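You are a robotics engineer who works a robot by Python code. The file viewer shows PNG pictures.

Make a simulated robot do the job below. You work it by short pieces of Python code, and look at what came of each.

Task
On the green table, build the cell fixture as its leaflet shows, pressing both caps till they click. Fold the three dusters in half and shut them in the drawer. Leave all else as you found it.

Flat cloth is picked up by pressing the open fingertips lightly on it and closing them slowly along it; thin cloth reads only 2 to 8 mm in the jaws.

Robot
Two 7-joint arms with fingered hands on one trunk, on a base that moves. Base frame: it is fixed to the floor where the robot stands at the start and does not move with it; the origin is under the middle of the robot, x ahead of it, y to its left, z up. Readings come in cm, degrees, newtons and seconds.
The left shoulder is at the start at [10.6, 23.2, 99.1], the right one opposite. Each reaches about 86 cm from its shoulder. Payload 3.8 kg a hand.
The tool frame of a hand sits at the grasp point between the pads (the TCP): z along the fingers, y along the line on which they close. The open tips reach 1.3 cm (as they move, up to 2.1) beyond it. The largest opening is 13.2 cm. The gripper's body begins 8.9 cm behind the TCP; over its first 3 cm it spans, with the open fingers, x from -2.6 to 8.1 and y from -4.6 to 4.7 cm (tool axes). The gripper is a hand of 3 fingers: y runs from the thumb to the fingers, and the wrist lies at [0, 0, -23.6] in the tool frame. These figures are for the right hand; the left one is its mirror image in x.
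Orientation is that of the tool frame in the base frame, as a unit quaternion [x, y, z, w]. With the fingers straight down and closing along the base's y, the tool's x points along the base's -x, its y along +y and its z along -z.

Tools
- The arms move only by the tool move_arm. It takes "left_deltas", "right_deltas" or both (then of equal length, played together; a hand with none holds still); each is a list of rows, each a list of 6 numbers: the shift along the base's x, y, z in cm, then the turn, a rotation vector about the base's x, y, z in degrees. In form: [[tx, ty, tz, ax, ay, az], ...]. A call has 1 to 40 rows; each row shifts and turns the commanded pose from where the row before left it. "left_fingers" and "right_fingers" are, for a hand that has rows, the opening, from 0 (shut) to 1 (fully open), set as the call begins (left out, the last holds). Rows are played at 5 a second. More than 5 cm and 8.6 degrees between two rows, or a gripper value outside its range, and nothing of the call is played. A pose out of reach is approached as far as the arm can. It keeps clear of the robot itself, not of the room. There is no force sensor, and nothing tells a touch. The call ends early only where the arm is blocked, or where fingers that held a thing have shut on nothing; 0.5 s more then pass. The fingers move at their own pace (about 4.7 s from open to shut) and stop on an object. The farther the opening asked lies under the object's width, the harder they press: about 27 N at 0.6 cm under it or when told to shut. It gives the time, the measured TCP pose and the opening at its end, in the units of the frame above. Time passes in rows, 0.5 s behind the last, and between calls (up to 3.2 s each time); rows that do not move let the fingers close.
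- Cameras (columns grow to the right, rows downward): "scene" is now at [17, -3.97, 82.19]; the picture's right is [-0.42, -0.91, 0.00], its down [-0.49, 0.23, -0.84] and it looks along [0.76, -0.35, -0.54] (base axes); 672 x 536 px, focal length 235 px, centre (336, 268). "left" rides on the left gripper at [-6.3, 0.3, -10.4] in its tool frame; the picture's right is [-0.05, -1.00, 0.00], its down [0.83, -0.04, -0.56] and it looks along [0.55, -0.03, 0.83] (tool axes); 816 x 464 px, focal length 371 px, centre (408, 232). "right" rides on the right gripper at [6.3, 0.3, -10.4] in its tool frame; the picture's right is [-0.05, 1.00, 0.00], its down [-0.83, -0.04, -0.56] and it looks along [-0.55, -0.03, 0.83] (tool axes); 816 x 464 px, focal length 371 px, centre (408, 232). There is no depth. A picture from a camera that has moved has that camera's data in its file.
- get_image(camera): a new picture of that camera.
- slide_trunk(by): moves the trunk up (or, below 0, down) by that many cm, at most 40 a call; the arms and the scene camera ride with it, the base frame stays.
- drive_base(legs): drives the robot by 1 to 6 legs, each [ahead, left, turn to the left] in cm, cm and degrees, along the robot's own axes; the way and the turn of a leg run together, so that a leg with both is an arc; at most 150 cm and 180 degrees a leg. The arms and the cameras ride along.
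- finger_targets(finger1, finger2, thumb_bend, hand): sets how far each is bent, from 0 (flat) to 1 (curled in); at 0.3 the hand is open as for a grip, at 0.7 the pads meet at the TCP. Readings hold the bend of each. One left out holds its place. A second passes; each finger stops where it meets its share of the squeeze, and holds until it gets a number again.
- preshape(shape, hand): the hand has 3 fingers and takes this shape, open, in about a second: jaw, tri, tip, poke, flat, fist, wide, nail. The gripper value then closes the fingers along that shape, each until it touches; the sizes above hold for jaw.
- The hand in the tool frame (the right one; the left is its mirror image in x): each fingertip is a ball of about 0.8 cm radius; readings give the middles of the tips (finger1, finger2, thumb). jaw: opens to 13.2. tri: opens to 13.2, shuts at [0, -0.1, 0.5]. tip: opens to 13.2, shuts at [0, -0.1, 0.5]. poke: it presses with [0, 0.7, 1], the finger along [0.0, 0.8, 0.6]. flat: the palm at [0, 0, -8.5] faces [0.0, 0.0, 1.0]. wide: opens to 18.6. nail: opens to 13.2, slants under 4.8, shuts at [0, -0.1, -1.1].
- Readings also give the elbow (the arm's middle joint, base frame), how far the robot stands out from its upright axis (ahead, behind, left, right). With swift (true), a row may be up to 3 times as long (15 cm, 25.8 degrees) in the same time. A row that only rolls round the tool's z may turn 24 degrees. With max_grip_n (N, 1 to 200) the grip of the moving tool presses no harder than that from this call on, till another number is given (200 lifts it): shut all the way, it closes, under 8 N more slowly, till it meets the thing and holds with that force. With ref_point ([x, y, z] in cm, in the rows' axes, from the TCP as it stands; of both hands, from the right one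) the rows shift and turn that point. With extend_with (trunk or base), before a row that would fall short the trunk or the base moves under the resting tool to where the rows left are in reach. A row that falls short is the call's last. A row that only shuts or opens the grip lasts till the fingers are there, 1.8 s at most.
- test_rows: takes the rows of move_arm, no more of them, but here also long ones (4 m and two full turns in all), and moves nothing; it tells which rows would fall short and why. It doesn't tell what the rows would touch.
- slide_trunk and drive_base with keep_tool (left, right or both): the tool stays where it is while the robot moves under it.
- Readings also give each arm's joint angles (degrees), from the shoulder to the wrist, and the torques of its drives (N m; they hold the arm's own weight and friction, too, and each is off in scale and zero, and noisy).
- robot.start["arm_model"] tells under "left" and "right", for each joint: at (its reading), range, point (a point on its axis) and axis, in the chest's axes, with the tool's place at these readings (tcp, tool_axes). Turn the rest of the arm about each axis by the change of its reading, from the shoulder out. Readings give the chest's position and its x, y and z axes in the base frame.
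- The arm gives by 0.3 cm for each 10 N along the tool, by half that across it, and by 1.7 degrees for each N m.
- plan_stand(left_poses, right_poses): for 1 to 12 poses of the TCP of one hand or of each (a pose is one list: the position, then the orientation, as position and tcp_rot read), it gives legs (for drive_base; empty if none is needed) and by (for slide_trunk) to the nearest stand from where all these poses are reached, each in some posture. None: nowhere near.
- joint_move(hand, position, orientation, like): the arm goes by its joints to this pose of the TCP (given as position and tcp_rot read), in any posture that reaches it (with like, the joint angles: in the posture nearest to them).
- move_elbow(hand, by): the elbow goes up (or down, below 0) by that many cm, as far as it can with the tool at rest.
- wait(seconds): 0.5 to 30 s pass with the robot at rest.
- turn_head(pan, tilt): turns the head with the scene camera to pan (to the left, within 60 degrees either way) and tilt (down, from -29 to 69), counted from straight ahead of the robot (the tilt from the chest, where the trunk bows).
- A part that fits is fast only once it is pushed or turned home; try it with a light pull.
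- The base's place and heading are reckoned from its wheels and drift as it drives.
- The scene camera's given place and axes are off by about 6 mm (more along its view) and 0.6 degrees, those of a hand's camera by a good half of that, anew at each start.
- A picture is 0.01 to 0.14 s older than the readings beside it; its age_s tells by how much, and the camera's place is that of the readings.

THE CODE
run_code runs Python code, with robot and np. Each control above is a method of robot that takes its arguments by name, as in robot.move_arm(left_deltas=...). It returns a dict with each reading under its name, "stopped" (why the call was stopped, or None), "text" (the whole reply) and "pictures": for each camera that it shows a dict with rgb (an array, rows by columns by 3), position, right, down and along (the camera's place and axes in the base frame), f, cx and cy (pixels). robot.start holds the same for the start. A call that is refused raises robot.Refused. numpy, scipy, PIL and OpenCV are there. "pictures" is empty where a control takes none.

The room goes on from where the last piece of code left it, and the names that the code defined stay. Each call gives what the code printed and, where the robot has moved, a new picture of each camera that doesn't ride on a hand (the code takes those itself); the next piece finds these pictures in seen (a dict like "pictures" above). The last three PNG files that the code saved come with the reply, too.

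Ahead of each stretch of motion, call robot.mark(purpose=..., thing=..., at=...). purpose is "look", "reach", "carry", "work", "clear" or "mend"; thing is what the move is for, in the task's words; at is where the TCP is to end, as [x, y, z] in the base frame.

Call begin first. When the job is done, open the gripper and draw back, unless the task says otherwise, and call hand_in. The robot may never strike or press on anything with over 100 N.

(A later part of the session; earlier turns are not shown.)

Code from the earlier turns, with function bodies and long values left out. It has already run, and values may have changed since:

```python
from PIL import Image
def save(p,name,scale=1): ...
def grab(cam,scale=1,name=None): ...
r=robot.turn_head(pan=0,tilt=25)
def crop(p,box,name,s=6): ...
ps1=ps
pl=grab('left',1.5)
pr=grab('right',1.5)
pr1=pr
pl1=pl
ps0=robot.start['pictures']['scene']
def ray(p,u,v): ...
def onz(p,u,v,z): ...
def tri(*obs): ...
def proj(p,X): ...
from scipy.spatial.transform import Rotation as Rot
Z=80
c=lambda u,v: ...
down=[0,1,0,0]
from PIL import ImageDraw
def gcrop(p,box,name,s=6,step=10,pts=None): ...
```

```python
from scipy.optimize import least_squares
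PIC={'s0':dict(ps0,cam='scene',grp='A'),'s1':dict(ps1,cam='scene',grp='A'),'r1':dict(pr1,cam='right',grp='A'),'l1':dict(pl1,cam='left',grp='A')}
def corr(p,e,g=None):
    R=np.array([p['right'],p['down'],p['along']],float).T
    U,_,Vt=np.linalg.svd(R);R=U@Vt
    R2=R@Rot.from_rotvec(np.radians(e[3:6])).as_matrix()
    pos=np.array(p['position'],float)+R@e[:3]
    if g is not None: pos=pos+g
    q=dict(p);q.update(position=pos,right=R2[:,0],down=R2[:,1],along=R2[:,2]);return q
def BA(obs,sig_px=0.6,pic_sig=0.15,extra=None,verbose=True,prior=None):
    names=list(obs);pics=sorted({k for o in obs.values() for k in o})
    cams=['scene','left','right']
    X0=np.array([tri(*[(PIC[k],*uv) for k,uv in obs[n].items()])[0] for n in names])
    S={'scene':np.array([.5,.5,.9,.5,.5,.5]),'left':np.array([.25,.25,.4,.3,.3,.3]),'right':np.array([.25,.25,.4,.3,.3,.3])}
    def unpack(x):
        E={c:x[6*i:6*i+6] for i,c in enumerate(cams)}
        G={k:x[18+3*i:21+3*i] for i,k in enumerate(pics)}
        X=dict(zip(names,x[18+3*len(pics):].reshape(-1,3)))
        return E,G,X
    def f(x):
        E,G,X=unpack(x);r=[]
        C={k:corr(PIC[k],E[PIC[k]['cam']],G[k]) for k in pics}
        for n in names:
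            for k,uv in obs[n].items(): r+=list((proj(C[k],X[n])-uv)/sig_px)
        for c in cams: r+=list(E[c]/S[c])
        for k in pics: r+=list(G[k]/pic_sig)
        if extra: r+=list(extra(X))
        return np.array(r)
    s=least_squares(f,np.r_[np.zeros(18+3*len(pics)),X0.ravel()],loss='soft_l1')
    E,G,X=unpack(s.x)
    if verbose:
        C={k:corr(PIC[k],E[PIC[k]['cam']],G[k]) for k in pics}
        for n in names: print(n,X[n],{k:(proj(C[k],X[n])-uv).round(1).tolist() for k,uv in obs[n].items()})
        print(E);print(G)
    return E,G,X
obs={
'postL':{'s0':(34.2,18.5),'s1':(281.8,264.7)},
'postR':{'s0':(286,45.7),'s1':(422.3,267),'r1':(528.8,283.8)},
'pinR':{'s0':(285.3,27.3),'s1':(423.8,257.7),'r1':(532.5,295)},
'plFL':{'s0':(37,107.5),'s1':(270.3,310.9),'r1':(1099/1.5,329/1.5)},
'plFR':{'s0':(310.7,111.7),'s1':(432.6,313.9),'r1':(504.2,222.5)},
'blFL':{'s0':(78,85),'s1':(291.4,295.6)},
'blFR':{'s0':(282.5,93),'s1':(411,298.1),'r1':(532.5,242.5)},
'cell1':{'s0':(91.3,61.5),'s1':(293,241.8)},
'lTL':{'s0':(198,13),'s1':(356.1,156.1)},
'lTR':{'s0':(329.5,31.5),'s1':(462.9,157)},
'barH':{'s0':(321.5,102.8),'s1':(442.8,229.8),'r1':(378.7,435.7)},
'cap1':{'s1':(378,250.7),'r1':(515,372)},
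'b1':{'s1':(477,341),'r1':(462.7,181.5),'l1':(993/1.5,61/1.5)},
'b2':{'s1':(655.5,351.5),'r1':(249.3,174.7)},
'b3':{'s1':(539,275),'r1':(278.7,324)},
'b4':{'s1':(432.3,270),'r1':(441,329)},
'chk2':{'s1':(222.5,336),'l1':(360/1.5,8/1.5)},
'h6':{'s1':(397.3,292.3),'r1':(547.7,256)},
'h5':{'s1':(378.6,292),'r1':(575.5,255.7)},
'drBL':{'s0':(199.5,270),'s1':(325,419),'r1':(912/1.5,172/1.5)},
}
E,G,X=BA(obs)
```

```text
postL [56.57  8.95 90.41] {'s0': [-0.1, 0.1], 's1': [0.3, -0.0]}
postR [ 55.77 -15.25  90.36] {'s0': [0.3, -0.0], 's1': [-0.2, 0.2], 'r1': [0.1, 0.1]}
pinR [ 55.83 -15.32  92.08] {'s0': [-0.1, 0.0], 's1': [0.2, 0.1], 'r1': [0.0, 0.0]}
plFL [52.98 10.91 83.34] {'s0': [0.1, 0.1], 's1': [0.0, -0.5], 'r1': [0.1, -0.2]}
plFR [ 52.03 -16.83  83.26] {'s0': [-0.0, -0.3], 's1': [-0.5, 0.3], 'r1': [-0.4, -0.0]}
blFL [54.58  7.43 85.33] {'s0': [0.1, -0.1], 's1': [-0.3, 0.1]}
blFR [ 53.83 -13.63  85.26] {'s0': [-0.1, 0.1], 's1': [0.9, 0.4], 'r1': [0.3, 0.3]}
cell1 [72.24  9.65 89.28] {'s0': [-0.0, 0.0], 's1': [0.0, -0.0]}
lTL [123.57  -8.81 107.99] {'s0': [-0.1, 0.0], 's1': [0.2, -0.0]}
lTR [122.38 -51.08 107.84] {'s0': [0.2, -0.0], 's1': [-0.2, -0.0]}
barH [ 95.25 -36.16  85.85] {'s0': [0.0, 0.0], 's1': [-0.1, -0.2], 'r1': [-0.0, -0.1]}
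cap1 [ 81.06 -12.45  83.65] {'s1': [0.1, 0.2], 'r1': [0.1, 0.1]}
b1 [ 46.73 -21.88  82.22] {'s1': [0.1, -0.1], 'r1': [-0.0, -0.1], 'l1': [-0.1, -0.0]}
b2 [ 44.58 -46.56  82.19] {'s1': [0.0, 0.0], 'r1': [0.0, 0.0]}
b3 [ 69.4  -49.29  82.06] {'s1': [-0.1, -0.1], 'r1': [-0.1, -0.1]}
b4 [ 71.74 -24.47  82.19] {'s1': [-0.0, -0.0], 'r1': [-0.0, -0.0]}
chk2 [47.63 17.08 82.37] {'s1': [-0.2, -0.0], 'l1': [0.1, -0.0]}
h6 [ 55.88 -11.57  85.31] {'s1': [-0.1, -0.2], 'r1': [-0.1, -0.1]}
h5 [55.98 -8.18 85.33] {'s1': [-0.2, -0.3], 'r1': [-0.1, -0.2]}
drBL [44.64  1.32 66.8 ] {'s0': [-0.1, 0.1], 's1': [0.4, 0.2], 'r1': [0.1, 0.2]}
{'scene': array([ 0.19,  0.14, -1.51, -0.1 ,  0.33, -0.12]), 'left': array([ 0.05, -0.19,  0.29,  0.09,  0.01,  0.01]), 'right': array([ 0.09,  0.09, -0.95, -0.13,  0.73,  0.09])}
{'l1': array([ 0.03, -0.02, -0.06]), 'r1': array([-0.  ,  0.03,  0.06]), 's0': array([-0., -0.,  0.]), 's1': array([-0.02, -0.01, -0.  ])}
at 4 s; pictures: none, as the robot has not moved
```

```python
S1=corr(PIC['s1'],E['scene'])
c=lambda u,v:(260+u/7,205+v/7)
for n,(u,v) in dict(c1=(232,258),c2=(258,219),c3=(281,185),c4=(301,156),c5=(319,131),c6=(335,106)).items():
    print(n,onz(S1,*c(u,v),89.3))
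for n,(u,v) in dict(h1=(310,597),h2=(438,600),h3=(568,603),h4=(699,606),h5=(830,609),h6=(961,611)).items():
    print(n,onz(S1,*c(u,v),85.3))
print('cap2',onz(S1,332.2,236,83.65))
for n,(u,v) in dict(tFL=(66,692),tFR=(1344,728),tBL=(440,467),tBR=(965,478),chk1=(130,668),chk2=(445,672),chk3=(538,536),chk4=(338,533),or1=(358,521),or2=(537,528),or3=(590,472),or4=(452,469)).items():
    print(n,onz(S1,u/2,v/2,82.1))
AM=robot.start['arm_model']
def fk(hand,q,full=False):
    m=AM[hand];R=np.eye(3);t=np.zeros(3);pts=[]
    for i in range(7):
        a=np.array(m['axis'][i]);p=np.array(m['point'][i])
        pts.append(R@p+t)
        Ri=Rot.from_rotvec(a/np.linalg.norm(a)*np.radians(q[i]-m['at'][i])).as_matrix()
        t=R@(p-Ri@p)+t;R=R@Ri
    P=R@np.array(m['tcp'])+t;A=R@np.array(m['tool_axes']).T
    return (P,A,pts) if full else (P,A)
def chest(r): return np.array(r['chest position']),np.array(r['chest axes']).T
cp,cR=chest(r)
for h in ('left','right'):
    P,A=fk(h,r[h+'_joint angles']);print(cp+cR@P,r[h+'_position'],Rot.from_matrix(cR@A).as_quat())
def ik(hand,pos,R,cp,cR,q0):
    m=AM[hand];lo,hi=np.array(m['range']).T
    def f(q):
        P,A=fk(hand,q)
        return np.r_[cp+cR@P-pos,30*Rot.from_matrix(cR@A@R.T).as_rotvec(),0.002*(q-q0)]
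    s=least_squares(f,np.clip(q0,lo+3,hi-3),bounds=(lo+2,hi-2))
    return s.x,np.linalg.norm(s.fun[:6])
RD=Rot.from_quat([0,1,0,0]).as_matrix()
def Rz(a): return Rot.from_euler('z',a,degrees=True).as_matrix()
def Ry(a): return Rot.from_euler('y',a,degrees=True).as_matrix()
def Rx(a): return Rot.from_euler('x',a,degrees=True).as_matrix()
def chest_at(bx,by,hd,dz):
    # dz from top; interpolate
    f=-dz/20
    pitch=8.2+f*25.6; p=np.array([-1.39+7.26*f,0,118.04-19.9*f])
    return np.array([bx,by,0])+Rz(hd)@p, Rz(hd)@Ry(pitch)
for st in [(28,-5,0,-6),(30,-8,0,-8),(30,-8,0,-10),(32,-10,0,-5)]:
    cp_,cR_=chest_at(*st);print('stand',st)
    for hand,pos,yaw in [('left',(93,8.7,88),0),('left',(93,8.7,96),0),('left',(72,9.6,88),0),('left',(56.5,5.4,88),90),('left',(56.5,5.4,88),-90),('left',(56,-11.6,88),-90),('left',(56,-11.6,88),90),('right',(95,-36,85),0),('right',(95,-36,85),90),('right',(56,-3,93),90),('right',(56,-3,93),-90),('left',(92,1,83),0)]:
        q,e=ik(hand,np.array(pos),Rz(yaw)@RD,cp_,cR_,np.array(r[hand+'_joint angles']))
        print(hand,pos,yaw,q.round(0),round(e,2))
```

```text
c1 [72.16  9.61 89.3 ]
c2 [76.52  9.37 89.3 ]
c3 [80.86  9.12 89.3 ]
c4 [85.04  8.86 89.3 ]
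c5 [89.07  8.58 89.3 ]
c6 [93.55  8.35 89.3 ]
h1 [56.53  5.35 85.3 ]
h2 [56.38  2.   85.3 ]
h3 [56.24 -1.4  85.3 ]
h4 [56.1 -4.8 85.3]
h5 [55.95 -8.18 85.3 ]
h6 [ 55.86 -11.56  85.3 ]
cap2 [94.92  0.63 83.65]
tFL [45.81 44.07 82.1 ]
tFR [ 42.42 -46.15  82.1 ]
tBL [102.54  41.69  82.1 ]
tBR [ 96.91 -51.36  82.1 ]
chk1 [48.41 42.09 82.1 ]
chk2 [47.96 17.25 82.1 ]
chk3 [72.94 16.34 82.1 ]
chk4 [73.72 41.93 82.1 ]
or1 [77.58 41.7  82.1 ]
or2 [75.4  17.09 82.1 ]
or3 [99.76 13.9  82.1 ]
or4 [101.33  39.    82.1 ]
[ 43.77   2.   111.22] [43.78, 2.03, 111.26] [ 0.  1. -0. -0.]
[ 34.01 -28.04 110.34] [33.99, -28.03, 110.34] [ 0.  1. -0. -0.]
stand (28, -5, 0, -6)
left (93, 8.7, 88) 0 [102.  30. -75.  38. -89.  88. -61.] 0.0
left (93, 8.7, 96) 0 [109.  31. -73.  36. -87.  95. -62.] 0.0
left (72, 9.6, 88) 0 [ 90.  59. -69. 111. -91.  88. -18.] 0.0
left (56.5, 5.4, 88) 90 [ 87.  53. -65. 140. -93.  94. 104.] 0.0
left (56.5, 5.4, 88) -90 [ 91.  55. -69. 140. -93.  90. -75.] 0.0
left (56, -11.6, 88) -90 [102.  23. -74. 116. -93.  90. -66.] 0.0
left (56, -11.6, 88) 90 [ 98.  21. -70. 116. -96.  95. 114.] 0.0
right (95, -36, 85) 0 [ 96.  33. -62.  14.  79. -87. -90.] 0.06
right (95, -36, 85) 90 [  95.   41.  -73.   31.   90.  -85. -170.] 0.85
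right (56, -3, 93) 90 [  93.   26.  -57.  124.   89. -108.  -65.] 0.0
right (56, -3, 93) -90 [  91.   25.  -56.  124.   88. -109.  115.] 0.0
left (92, 1, 83) 0 [101.  17. -77.  27. -90.  84. -59.] 0.01
stand (30, -8, 0, -8)
left (93, 8.7, 88) 0 [102.  42. -72.  57. -90.  90. -54.] 0.0
left (93, 8.7, 96) 0 [109.  43. -70.  54. -87.  98. -55.] 0.0
left (72, 9.6, 88) 0 [ 91.  67. -65. 119. -88.  90. -17.] 0.0
left (56.5, 5.4, 88) 90 [ 74.  48. -44. 142. -90. 113. 104.] 2.04
left (56.5, 5.4, 88) -90 [ 74.  48. -44. 142. -90. 113. -76.] 2.04
left (56, -11.6, 88) -90 [104.  27. -70. 126. -91.  94. -60.] 0.0
left (56, -11.6, 88) 90 [103.  26. -69. 126. -91.  95. 120.] 0.0
right (95, -36, 85) 0 [ 92.  45. -57.  47.  78. -93. -70.] 0.0
right (95, -36, 85) 90 [  93.   46.  -59.   47.   80.  -92. -160.] 0.01
right (56, -3, 93) 90 [  99.   20.  -56.  122.   91. -109.  -59.] 0.0
right (56, -3, 93) -90 [ 101.   21.  -57.  122.   92. -107.  121.] 0.0
left (92, 1, 83) 0 [101.  32. -75.  54. -91.  86. -47.] 0.0
stand (30, -8, 0, -10)
left (93, 8.7, 88) 0 [106.  45. -71.  60. -89.  93. -52.] 0.0
left (93, 8.7, 96) 0 [113.  45. -69.  56. -87. 100. -53.] 0.0
left (72, 9.6, 88) 0 [ 95.  69. -62. 121. -86.  93. -16.] 0.0
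left (56.5, 5.4, 88) 90 [ 81.  49. -42. 142. -84. 113. 107.] 2.5
left (56.5, 5.4, 88) -90 [ 81.  49. -42. 142. -84. 113. -73.] 2.5
left (56, -11.6, 88) -90 [107.  27. -67. 126. -88.  96. -58.] 0.0
left (56, -11.6, 88) 90 [110.  28. -70. 126. -86.  93. 122.] 0.0
right (95, -36, 85) 0 [ 95.  48. -55.  52.  78. -96. -68.] 0.0
right (95, -36, 85) 90 [  96.   49.  -58.   52.   80.  -95. -158.] 0.0
right (56, -3, 93) 90 [ 104.   20.  -54.  122.   95. -111.  -57.] 0.0
right (56, -3, 93) -90 [ 108.   23.  -58.  122.   97. -104.  123.] 0.0
left (92, 1, 83) 0 [104.  35. -73.  58. -91.  88. -45.] 0.0
stand (32, -10, 0, -5)
left (93, 8.7, 88) 0 [ 95.  44. -73.  61. -90.  87. -53.] 0.0
left (93, 8.7, 96) 0 [101.  46. -71.  60. -87.  95. -53.] 0.0
left (72, 9.6, 88) 0 [ 85.  69. -69. 121. -91.  85. -19.] 0.0
left (56.5, 5.4, 88) 90 [ 62.  49. -44. 142. -96. 113.  97.] 3.12
left (56.5, 5.4, 88) -90 [ 63.  49. -44. 142. -96. 113. -83.] 3.12
left (56, -11.6, 88) -90 [ 98.  28. -76. 130. -95.  90. -58.] 0.0
left (56, -11.6, 88) 90 [ 90.  26. -69. 130. -98.  99. 121.] 0.0
right (95, -36, 85) 0 [ 86.  43. -58.  51.  77. -91. -66.] 0.0
right (95, -36, 85) 90 [  87.   44.  -60.   51.   80.  -90. -156.] 0.0
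right (56, -3, 93) 90 [  95.   16.  -61.  120.   87. -105.  -59.] 0.0
right (56, -3, 93) -90 [  91.   13.  -58.  120.   84. -111.  121.] 0.0
left (92, 1, 83) 0 [ 94.  34. -76.  58. -92.  83. -46.] 0.0
at 4 s; pictures: none, as the robot has not moved
```

```python
def quat(R): return Rot.from_matrix(R).as_quat().tolist()
def pose(p,R): return list(map(float,p))+quat(R)
L=[pose((93.5,8.4,88),RD),pose((93.5,8.4,94),RD),pose((72,9.6,88),RD),pose((56.5,5.4,88),Rz(-90)@RD),pose((56.5,5.4,96),Rz(-90)@RD),pose((56,-11.6,88),Rz(-90)@RD)]
Rr=[pose((95,-36,85),Rz(90)@RD),pose((56,-3,93),Rz(90)@RD)]
print(robot.plan_stand(left_poses=L)['text'])
print(robot.plan_stand(left_poses=L,right_poses=Rr)['text'])
print(robot.plan_stand(right_poses=Rr)['text'])
print(robot.plan_stand(right_poses=[pose((95,-36,85),Rz(-90)@RD),pose((56,-3,93),Rz(-90)@RD)])['text'])
def rows_to(p0,R0,p1,R1,n):
    dp=(np.array(p1)-np.array(p0))/n; dr=np.degrees(Rot.from_matrix(R1@R0.T).as_rotvec())/n
    return [list(map(float,np.r_[dp,dr]))]*n
# emulate the poses near the head, relative to the robot as it stands now
p0=np.array(r['left_position']);R0=Rot.from_quat(r['left_tcp_rot']).as_matrix()
for fx in (24,26,28,30):
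  for tgt in [(56.5,5.4,88),(56.2,-1.4,88),(56.2,-4.8,88),(56,-11.6,88)]:
    t=np.array(tgt)-[fx,-5,-4]
    print(fx,tgt,robot.test_rows(left_deltas=rows_to(p0,R0,t,Rz(-90)@RD,4))['text'])
```

```text
legs: [[30.0, 15.0, 0.0], [0.0, 0.0, -30.0]]
by: -10.0
legs: None
by: None
legs: [[30.0, -15.0, 0.0], [0.0, 0.0, 15.0]]
by: -10.0
legs: [[30.0, -15.0, 0.0], [0.0, 0.0, 15.0]]
by: -10.0
24 (56.5, 5.4, 88) every row is in reach
left fingertips at the last pose, as now bent (base frame): [[39.9, 9.2, 91.6], [39.9, 11.6, 91.6], [25.0, 10.4, 91.6]]
24 (56.2, -1.4, 88) every row is in reach
left fingertips at the last pose, as now bent (base frame): [[39.6, 2.4, 91.6], [39.6, 4.8, 91.6], [24.7, 3.6, 91.6]]
24 (56.2, -4.8, 88) every row is in reach
left fingertips at the last pose, as now bent (base frame): [[39.6, -1.0, 91.6], [39.6, 1.4, 91.6], [24.7, 0.2, 91.6]]
24 (56, -11.6, 88) every row is in reach
left fingertips at the last pose, as now bent (base frame): [[39.3, -7.8, 91.6], [39.3, -5.4, 91.6], [24.4, -6.6, 91.6]]
26 (56.5, 5.4, 88) every row is in reach
left fingertips at the last pose, as now bent (base frame): [[37.9, 9.2, 91.6], [37.9, 11.6, 91.6], [23.0, 10.4, 91.6]]
26 (56.2, -1.4, 88) every row is in reach
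left fingertips at the last pose, as now bent (base frame): [[37.6, 2.4, 91.6], [37.6, 4.8, 91.6], [22.7, 3.6, 91.6]]
26 (56.2, -4.8, 88) every row is in reach
left fingertips at the last pose, as now bent (base frame): [[37.6, -1.0, 91.6], [37.6, 1.4, 91.6], [22.7, 0.2, 91.6]]
26 (56, -11.6, 88) every row is in reach
left fingertips at the last pose, as now bent (base frame): [[37.3, -7.8, 91.6], [37.3, -5.4, 91.6], [22.4, -6.6, 91.6]]
28 (56.5, 5.4, 88) every row is in reach
left fingertips at the last pose, as now bent (base frame): [[35.9, 9.2, 91.6], [35.9, 11.6, 91.6], [21.0, 10.4, 91.6]]
28 (56.2, -1.4, 88) every row is in reach
left fingertips at the last pose, as now bent (base frame): [[35.6, 2.4, 91.6], [35.6, 4.8, 91.6], [20.7, 3.6, 91.6]]
28 (56.2, -4.8, 88) every row is in reach
left fingertips at the last pose, as now bent (base frame): [[35.6, -1.0, 91.6], [35.6, 1.4, 91.6], [20.7, 0.2, 91.6]]
28 (56, -11.6, 88) every row is in reach
left fingertips at the last pose, as now bent (base frame): [[35.3, -7.8, 91.6], [35.3, -5.4, 91.6], [20.4, -6.6, 91.6]]
30 (56.5, 5.4, 88) every row is in reach
left fingertips at the last pose, as now bent (base frame): [[33.9, 9.2, 91.6], [33.9, 11.6, 91.6], [19.0, 10.4, 91.6]]
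30 (56.2, -1.4, 88) every row is in reach
left fingertips at the last pose, as now bent (base frame): [[33.6, 2.4, 91.6], [33.6, 4.8, 91.6], [18.7, 3.6, 91.6]]
30 (56.2, -4.8, 88) every row is in reach
left fingertips at the last pose, as now bent (base frame): [[33.6, -1.0, 91.6], [33.6, 1.4, 91.6], [18.7, 0.2, 91.6]]
30 (56, -11.6, 88) every row is in reach
left fingertips at the last pose, as now bent (base frame): [[33.3, -7.8, 91.6], [33.3, -5.4, 91.6], [18.4, -6.6, 91.6]]
at 4 s; pictures: scene
```

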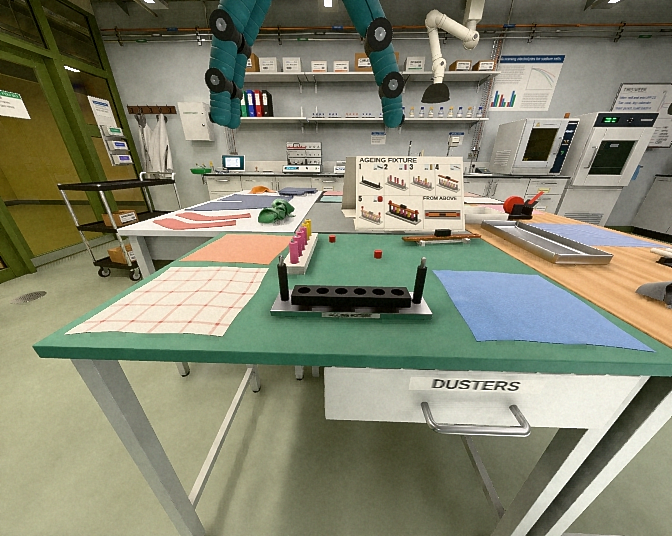

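```python
def snap(cam,key,grp,scale=1.5,name=None):
    rr=robot.get_image(camera=cam);p=rr['pictures'][cam]
    PIC[key]=dict(p,cam=cam,grp=grp,rd={k:v for k,v in rr.items() if k not in('pictures','text')})
    if scale: save(p,name or cam+'.png',scale)
    return PIC[key]
def brief(r):
    print({k:r[k] for k in ('stopped','time_s','left_position','left_tcp_rot','left_grip_width','right_position','right_tcp_rot','right_grip_width','robot x, y, heading','chest position') if k in r})
robot.mark(purpose="reach", thing="cells of the cell fixture", at=[72,-4,111])
r=robot.drive_base(legs=[[28,-6,0]]);brief(r)
r=robot.turn_head(pan=0,tilt=40);brief(r)
snap('left','l2','B');snap('right','r2','B');snap('scene','s2','B',2)
```

```text
{'stopped': None, 'time_s': 6.8, 'left_position': [72.09, -4.4, 111.25], 'left_tcp_rot': [0.006, 1.0, -0.003, -0.002], 'left_grip_width': 13.18, 'right_position': [61.98, -34.36, 110.32], 'right_tcp_rot': [0.008, 1.0, -0.004, -0.003], 'right_grip_width': 13.18, 'robot x, y, heading': [27.95, -5.78, -0.5], 'chest position': [26.93, -5.96, 118.03]}
{'stopped': None, 'time_s': 7.9, 'left_position': [72.07, -4.4, 111.3], 'left_tcp_rot': [0.006, 1.0, -0.003, -0.001], 'left_grip_width': 13.18, 'right_position': [61.96, -34.34, 110.38], 'right_tcp_rot': [0.008, 1.0, -0.004, -0.002], 'right_grip_width': 13.18, 'robot x, y, heading': [27.98, -5.79, -0.5], 'chest position': [26.89, -5.95, 118.04]}
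at 8 s; pictures: scene, left.png, right.png, scene.png
```

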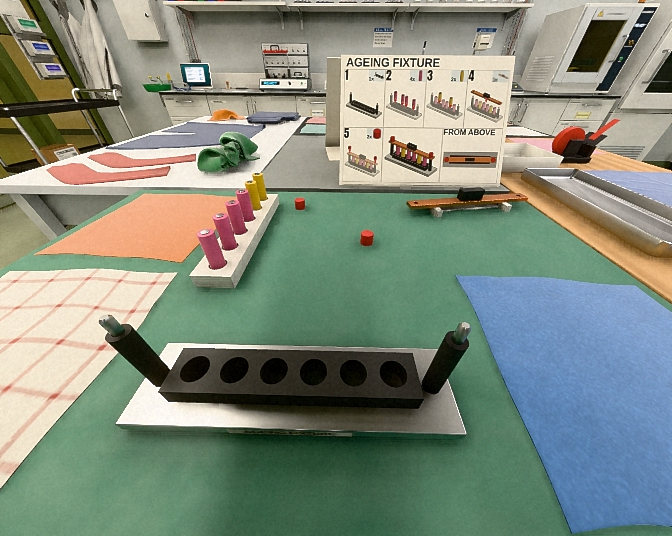

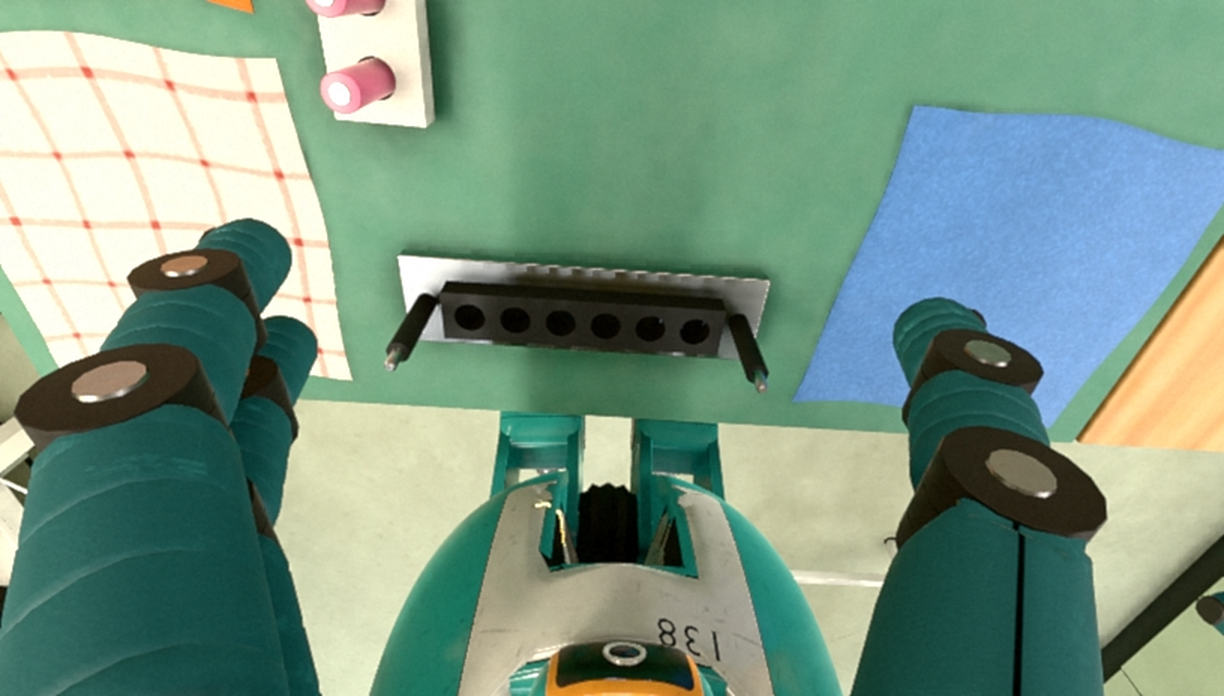

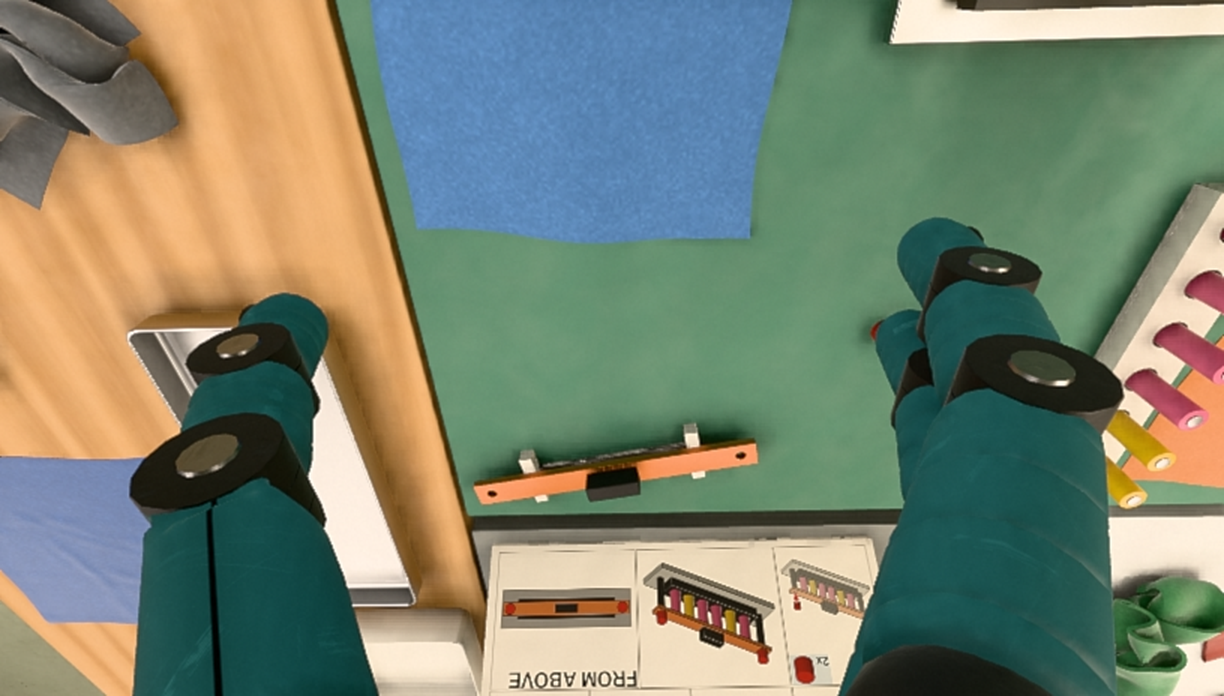

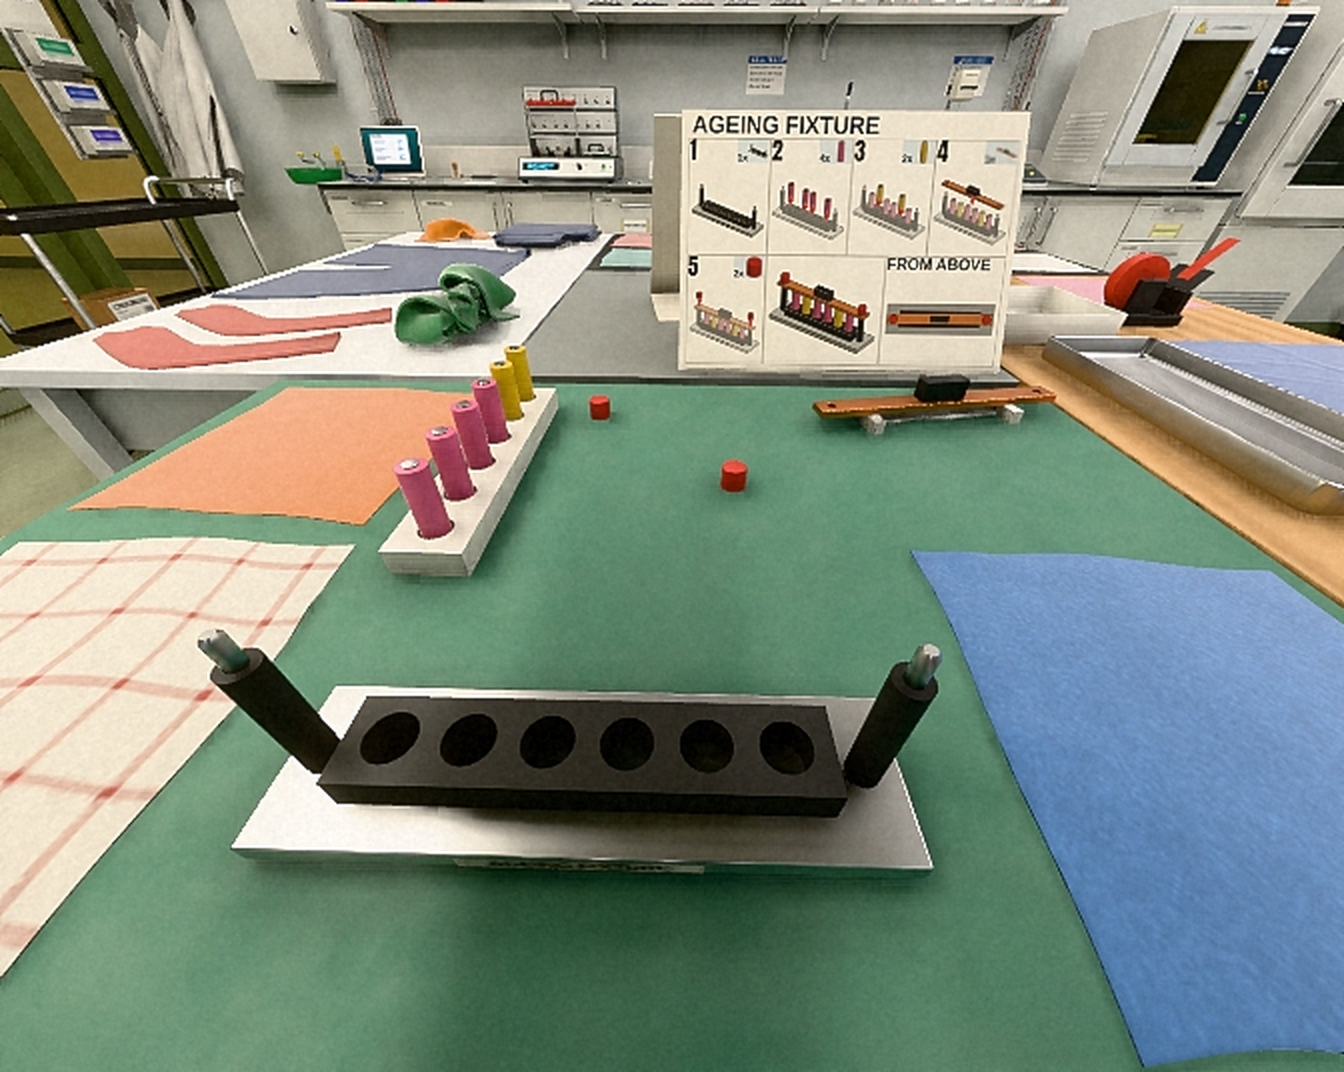

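```python
gcrop(PIC['s2'],(335,50,525,190),'c1.png',7)
gcrop(PIC['r2'],(315,270,600,464),'c2.png',4.5)
gcrop(PIC['r2'],(700,110,816,350),'c3.png',4.5)
```

```text
at 8 s; pictures: c1.png, c2.png, c3.png
```

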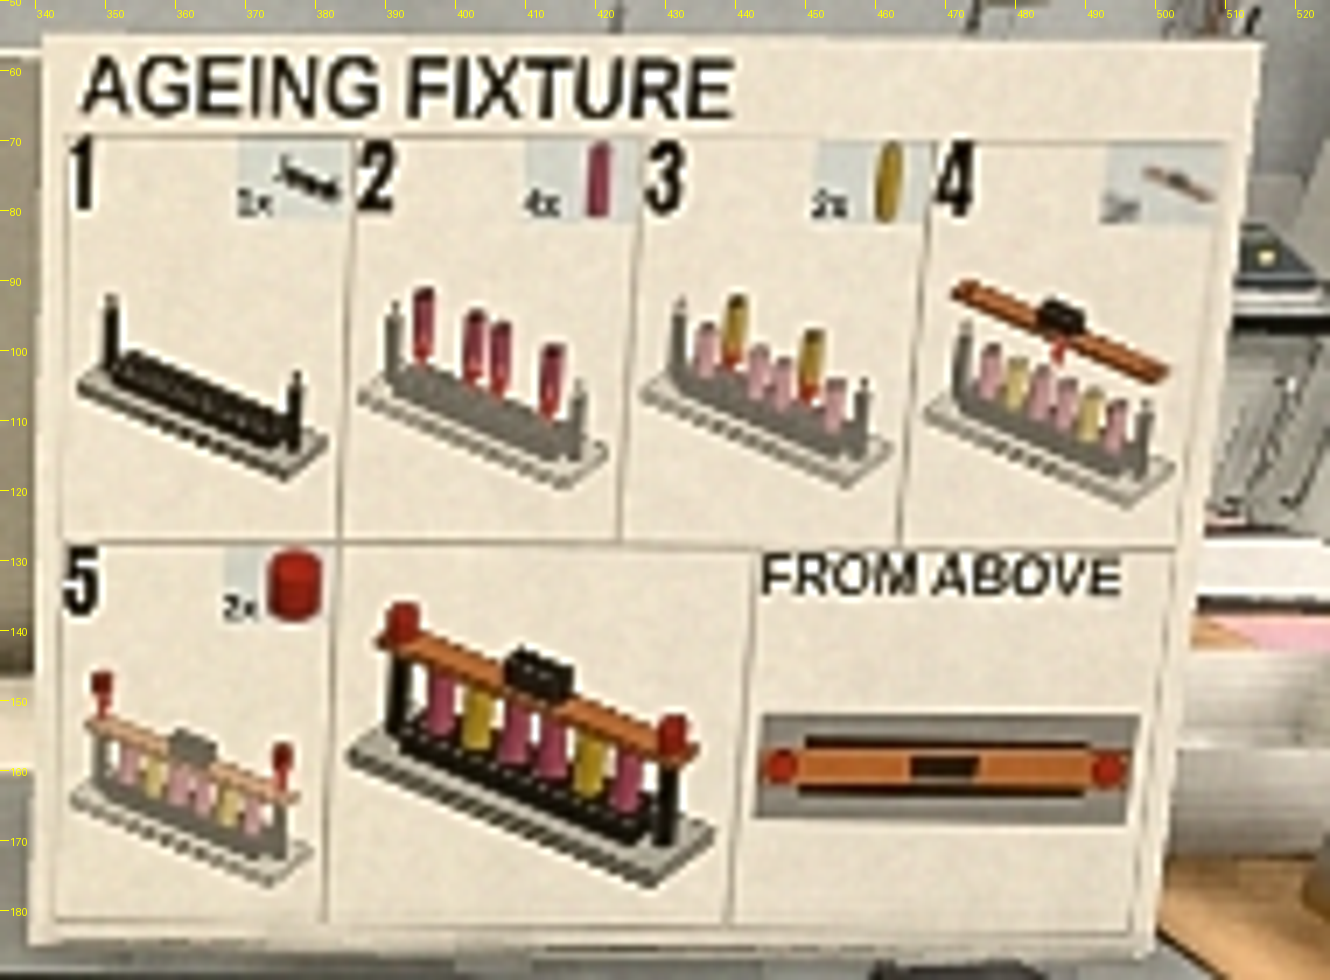

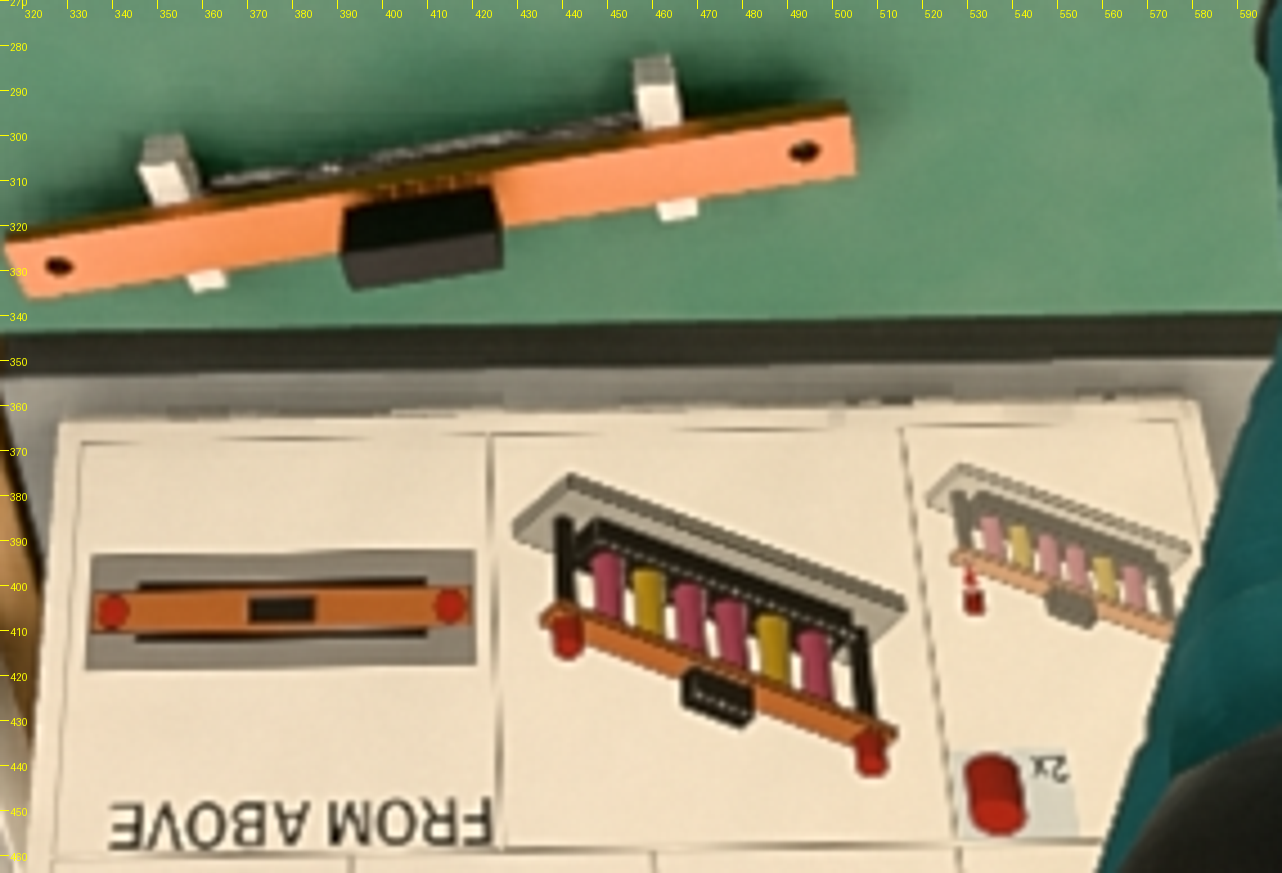

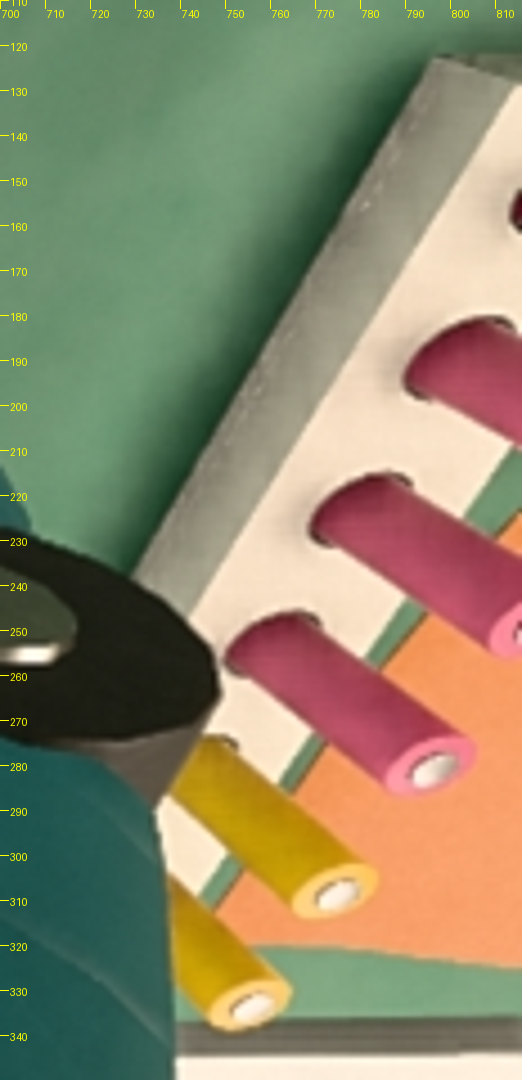

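```python
robot.mark(purpose="reach", thing="cells of the cell fixture", at=[72,-4,105])
r=robot.slide_trunk(by=-6);brief(r);print(r['chest axes'],r['head pan, tilt'],r['stands out'])
snap('left','l3','B');snap('right','r3','B');snap('scene','s3','B',2)
print(PIC['s3']['position'],PIC['s3']['along'])
```

```text
{'stopped': None, 'time_s': 9.2, 'left_position': [72.01, -4.42, 105.5], 'left_tcp_rot': [0.005, 1.0, -0.003, 0.002], 'left_grip_width': 13.18, 'right_position': [61.87, -34.4, 104.47], 'right_tcp_rot': [0.008, 1.0, -0.004, -0.003], 'right_grip_width': 13.18, 'robot x, y, heading': [27.98, -5.79, -0.5], 'chest position': [30.88, -6.0, 112.03]}
[[0.9323, -0.0097, -0.3616], [0.0104, 0.9999, -0.0001], [0.3616, -0.0037, 0.9323]] [0.0, 39.9] [52.0, 28.0, 36.0, 59.0]
[47.35 -6.16 96.1 ] [ 0.77 -0.01 -0.64]
at 9 s; pictures: scene, left.png, right.png, scene.png
```

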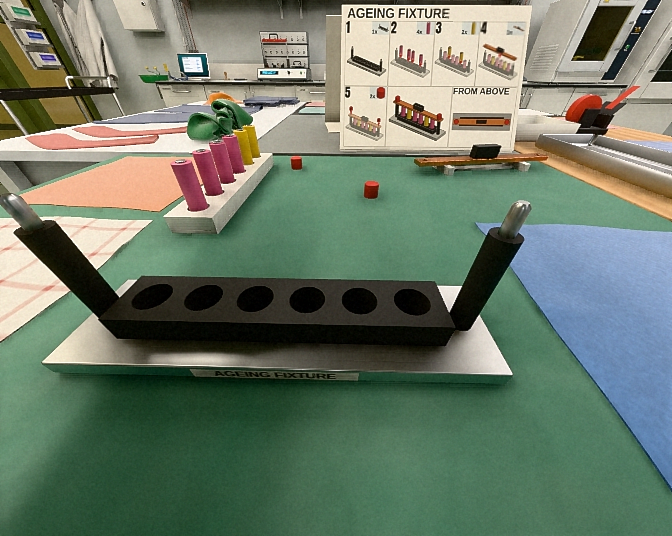

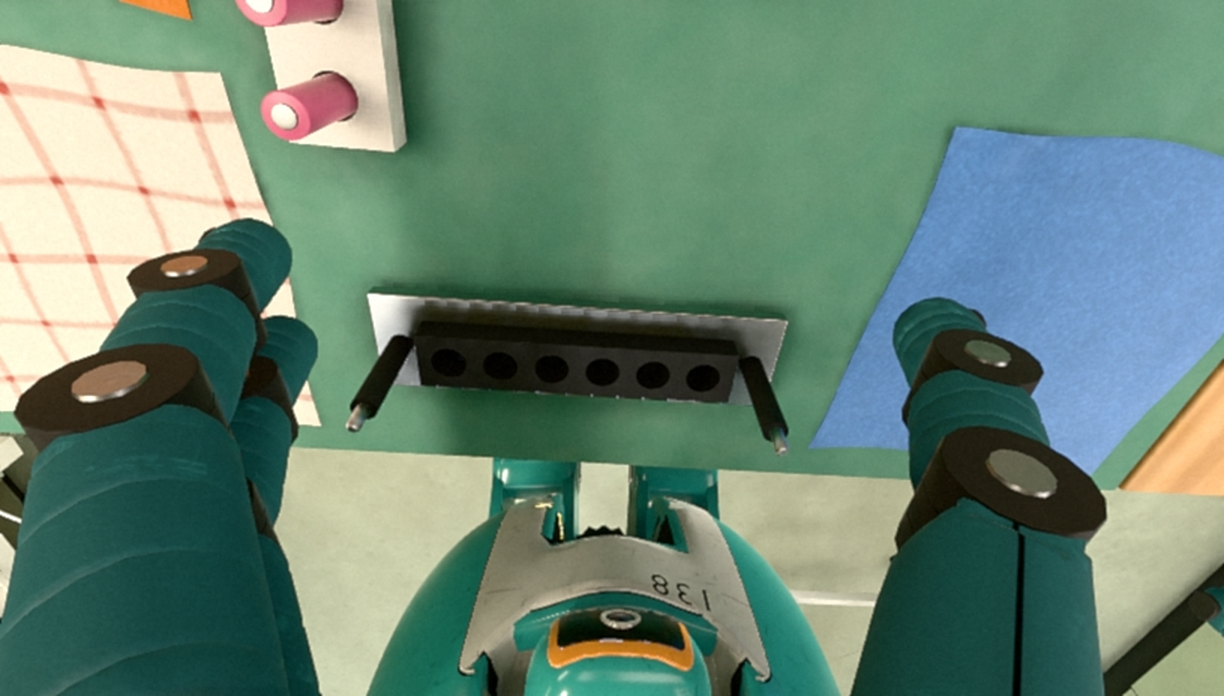

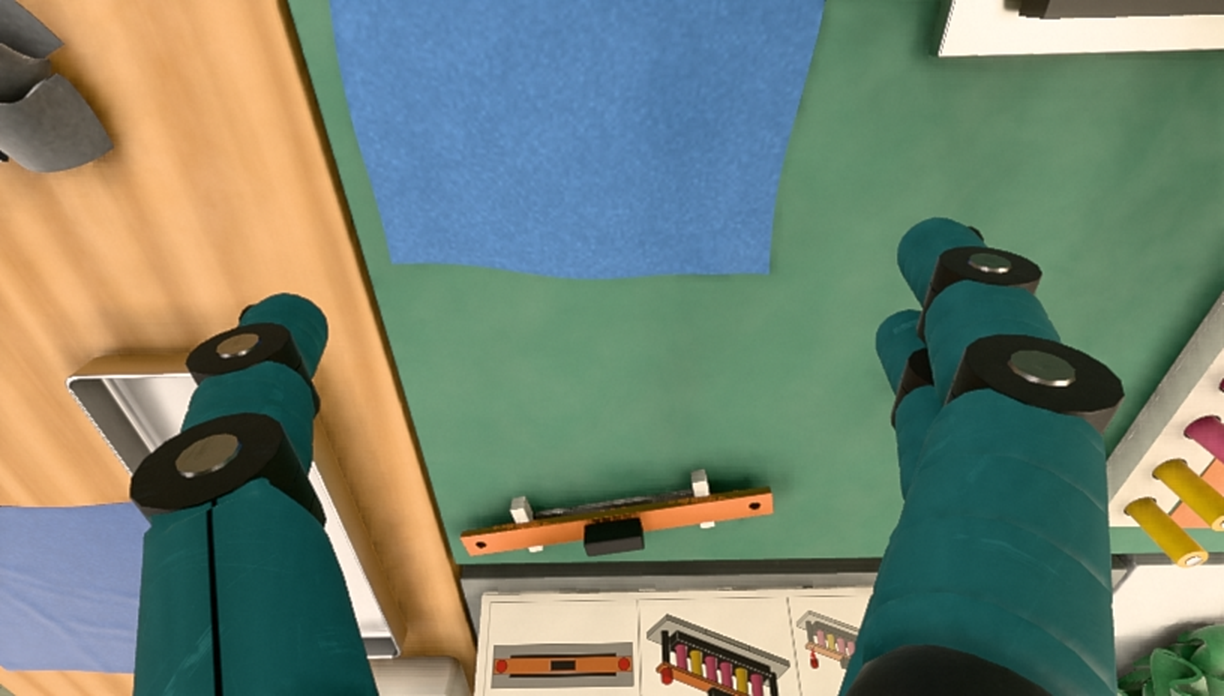

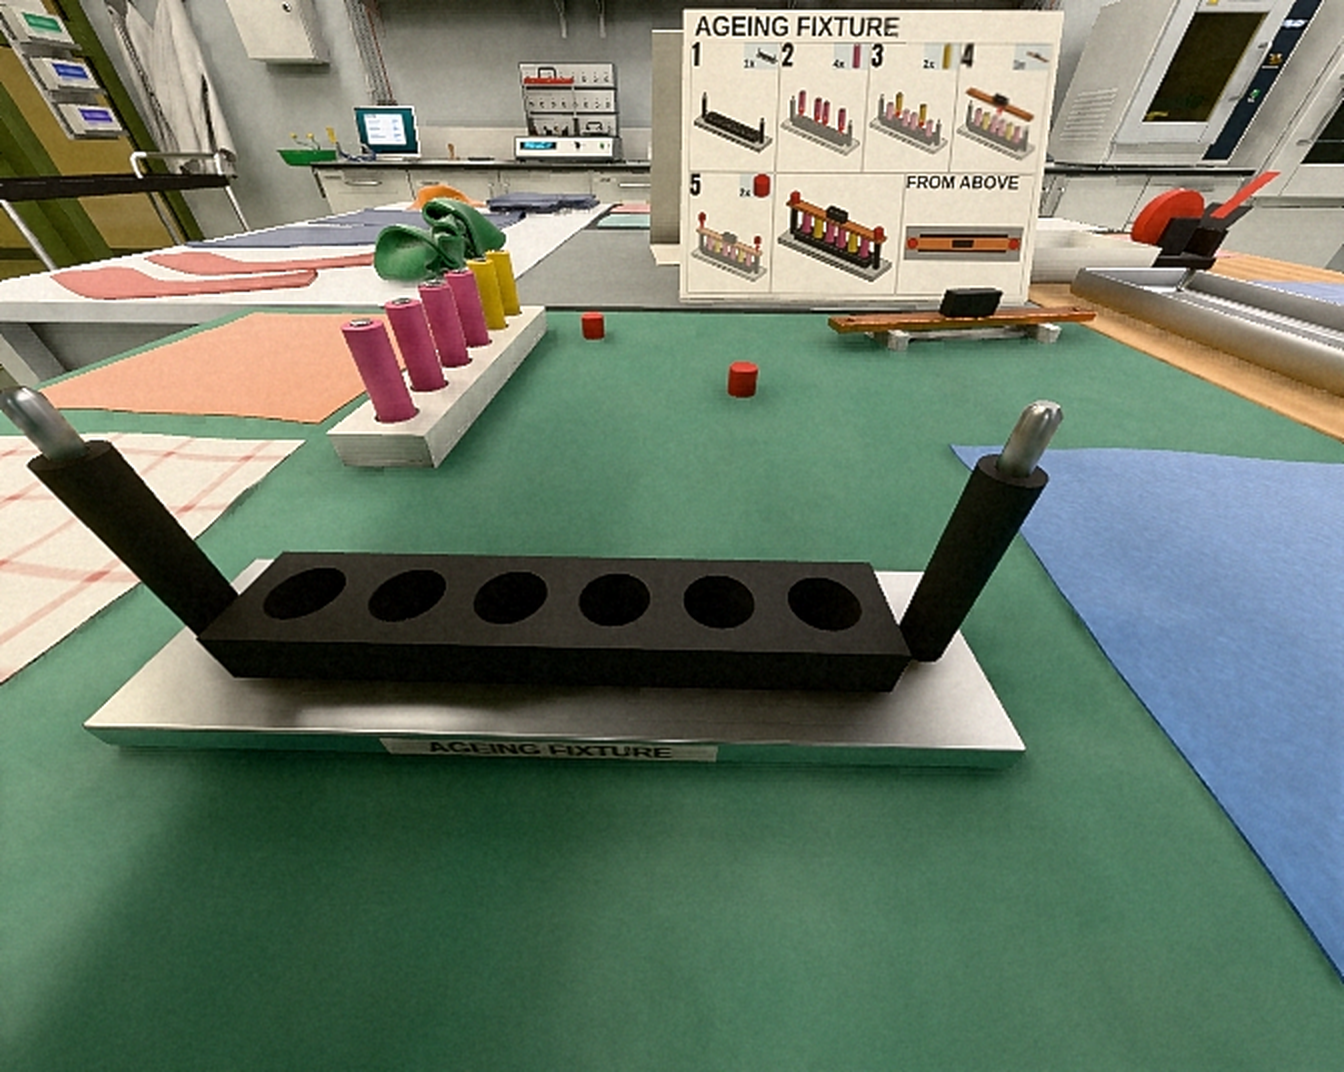

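```python
import cv2
def gam(p,g=0.6):
    q=dict(p);q['rgb']=(255*(p['rgb']/255.)**g).astype(np.uint8);return q
gcrop(gam(PIC['l3']),(225,180,535,315),'c1.png',4.4)
gcrop(gam(PIC['l2']),(245,155,525,275),'c2.png',4.8)
gcrop(gam(PIC['s3']),(0,140,560,400),'c3.png',2.5,step=20)
def ellipse_at(p,u,v,rad,dark=True,chan=None,thr=None,up=4):
    g=p['rgb'].astype(np.float32)
    g=g.mean(2) if chan is None else chan(g)
    u0,v0=max(int(u-rad),0),max(int(v-rad),0)
    w=g[v0:int(v+rad)+1,u0:int(u+rad)+1]
    w=cv2.GaussianBlur(w,(0,0),0.6)
    W=cv2.resize(w,None,fx=up,fy=up,interpolation=cv2.INTER_CUBIC)
    if not dark: W=-W
    cu,cv_=int((u-u0)*up),int((v-v0)*up)
    if thr is None:
        inner=np.median(W[cv_-2*up:cv_+2*up,cu-2*up:cu+2*up]);outer=np.percentile(W,70)
        thr=(inner+outer)/2
    m=(W<thr).astype(np.uint8)
    m=cv2.morphologyEx(m,cv2.MORPH_OPEN,np.ones((5,5),np.uint8))
    n,lab=cv2.connectedComponents(m)
    mm=(lab==lab[cv_,cu]).astype(np.uint8)
    cs,_=cv2.findContours(mm,cv2.RETR_EXTERNAL,cv2.CHAIN_APPROX_NONE)
    c=max(cs,key=len)[:,0,:].astype(float)
    return np.c_[u0+(c[:,0]+.5)/up,v0+(c[:,1]+.5)/up]
def circ_on(p,pts,z):
    P=np.array([onz(p,u,v,z)[:2] for u,v in pts])
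    s=least_squares(lambda x:np.linalg.norm(P-x[:2],axis=1)-x[2],np.r_[P.mean(0),1],loss='soft_l1',f_scale=0.03)
    return s.x,np.median(np.abs(s.fun))
HP={'l3':[(448,362),(500,366),(551,369),(602,372),(653,375),(702,378)],'l2':[(468,317),(515,320),(560,323),(605,326),(650,329),(695,332)],
's3':[(304,593),(407,596),(510,598),(614,600),(719,602),(825,604)],'s2':[(390,738),(469,740),(547,742),(627,744),(707,746),(787,748)]}
HC={}
for k,l in HP.items():
    sc=1.5 if k[0]=='l' else 2;C=corr(PIC[k],E[PIC[k]['cam']])
    for i,(u,v) in enumerate(l):
        pts=ellipse_at(PIC[k],u/sc,v/sc,{'l3':14,'l2':13,'s3':22,'s2':17}[k])
        x,e=circ_on(C,pts,85.3);HC[k,i]=proj(C,[x[0],x[1],85.3])
        print(k,i,x,round(e,3),HC[k,i])
```

```text
l3 0 [56.59  5.65  1.11] 0.018 [299.11 242.15]
l3 1 [56.45  2.25  1.11] 0.01 [333.58 244.32]
l3 2 [56.34 -1.13  1.1 ] 0.017 [367.65 246.28]
l3 3 [56.2  -4.54  1.11] 0.006 [401.63 248.39]
l3 4 [56.08 -7.95  1.11] 0.009 [435.31 250.43]
l3 5 [ 55.96 -11.35   1.11] 0.01 [468.62 252.38]
l2 0 [56.57  5.58  1.1 ] 0.02 [313.07 211.78]
l2 1 [56.45  2.16  1.1 ] 0.011 [343.66 213.71]
l2 2 [56.33 -1.23  1.1 ] 0.013 [373.76 215.6 ]
l2 3 [56.18 -4.64  1.11] 0.011 [403.78 217.63]
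l2 4 [56.06 -8.02  1.1 ] 0.015 [433.31 219.51]
l2 5 [ 55.93 -11.45   1.09] 0.014 [463.1  221.41]
s3 0 [57.15  5.76  1.17] 0.012 [152.73 296.21]
s3 1 [57.03  2.29  1.16] 0.009 [203.98 297.2 ]
s3 2 [56.91 -1.17  1.17] 0.008 [255.38 298.25]
s3 3 [56.79 -4.64  1.16] 0.007 [307.32 299.28]
s3 4 [56.66 -8.1   1.16] 0.008 [359.42 300.37]
s3 5 [ 56.53 -11.57   1.16] 0.008 [411.99 301.44]
s2 0 [57.02  5.64  1.16] 0.011 [195.34 368.66]
s2 1 [56.9   2.2   1.15] 0.007 [234.64 369.63]
s2 2 [56.77 -1.23  1.15] 0.007 [274.02 370.62]
s2 3 [56.65 -4.66  1.15] 0.007 [313.56 371.59]
s2 4 [56.52 -8.09  1.15] 0.008 [353.28 372.62]
s2 5 [ 56.4  -11.53   1.15] 0.008 [393.37 373.55]
at 9 s; pictures: c1.png, c2.png, c3.png
```

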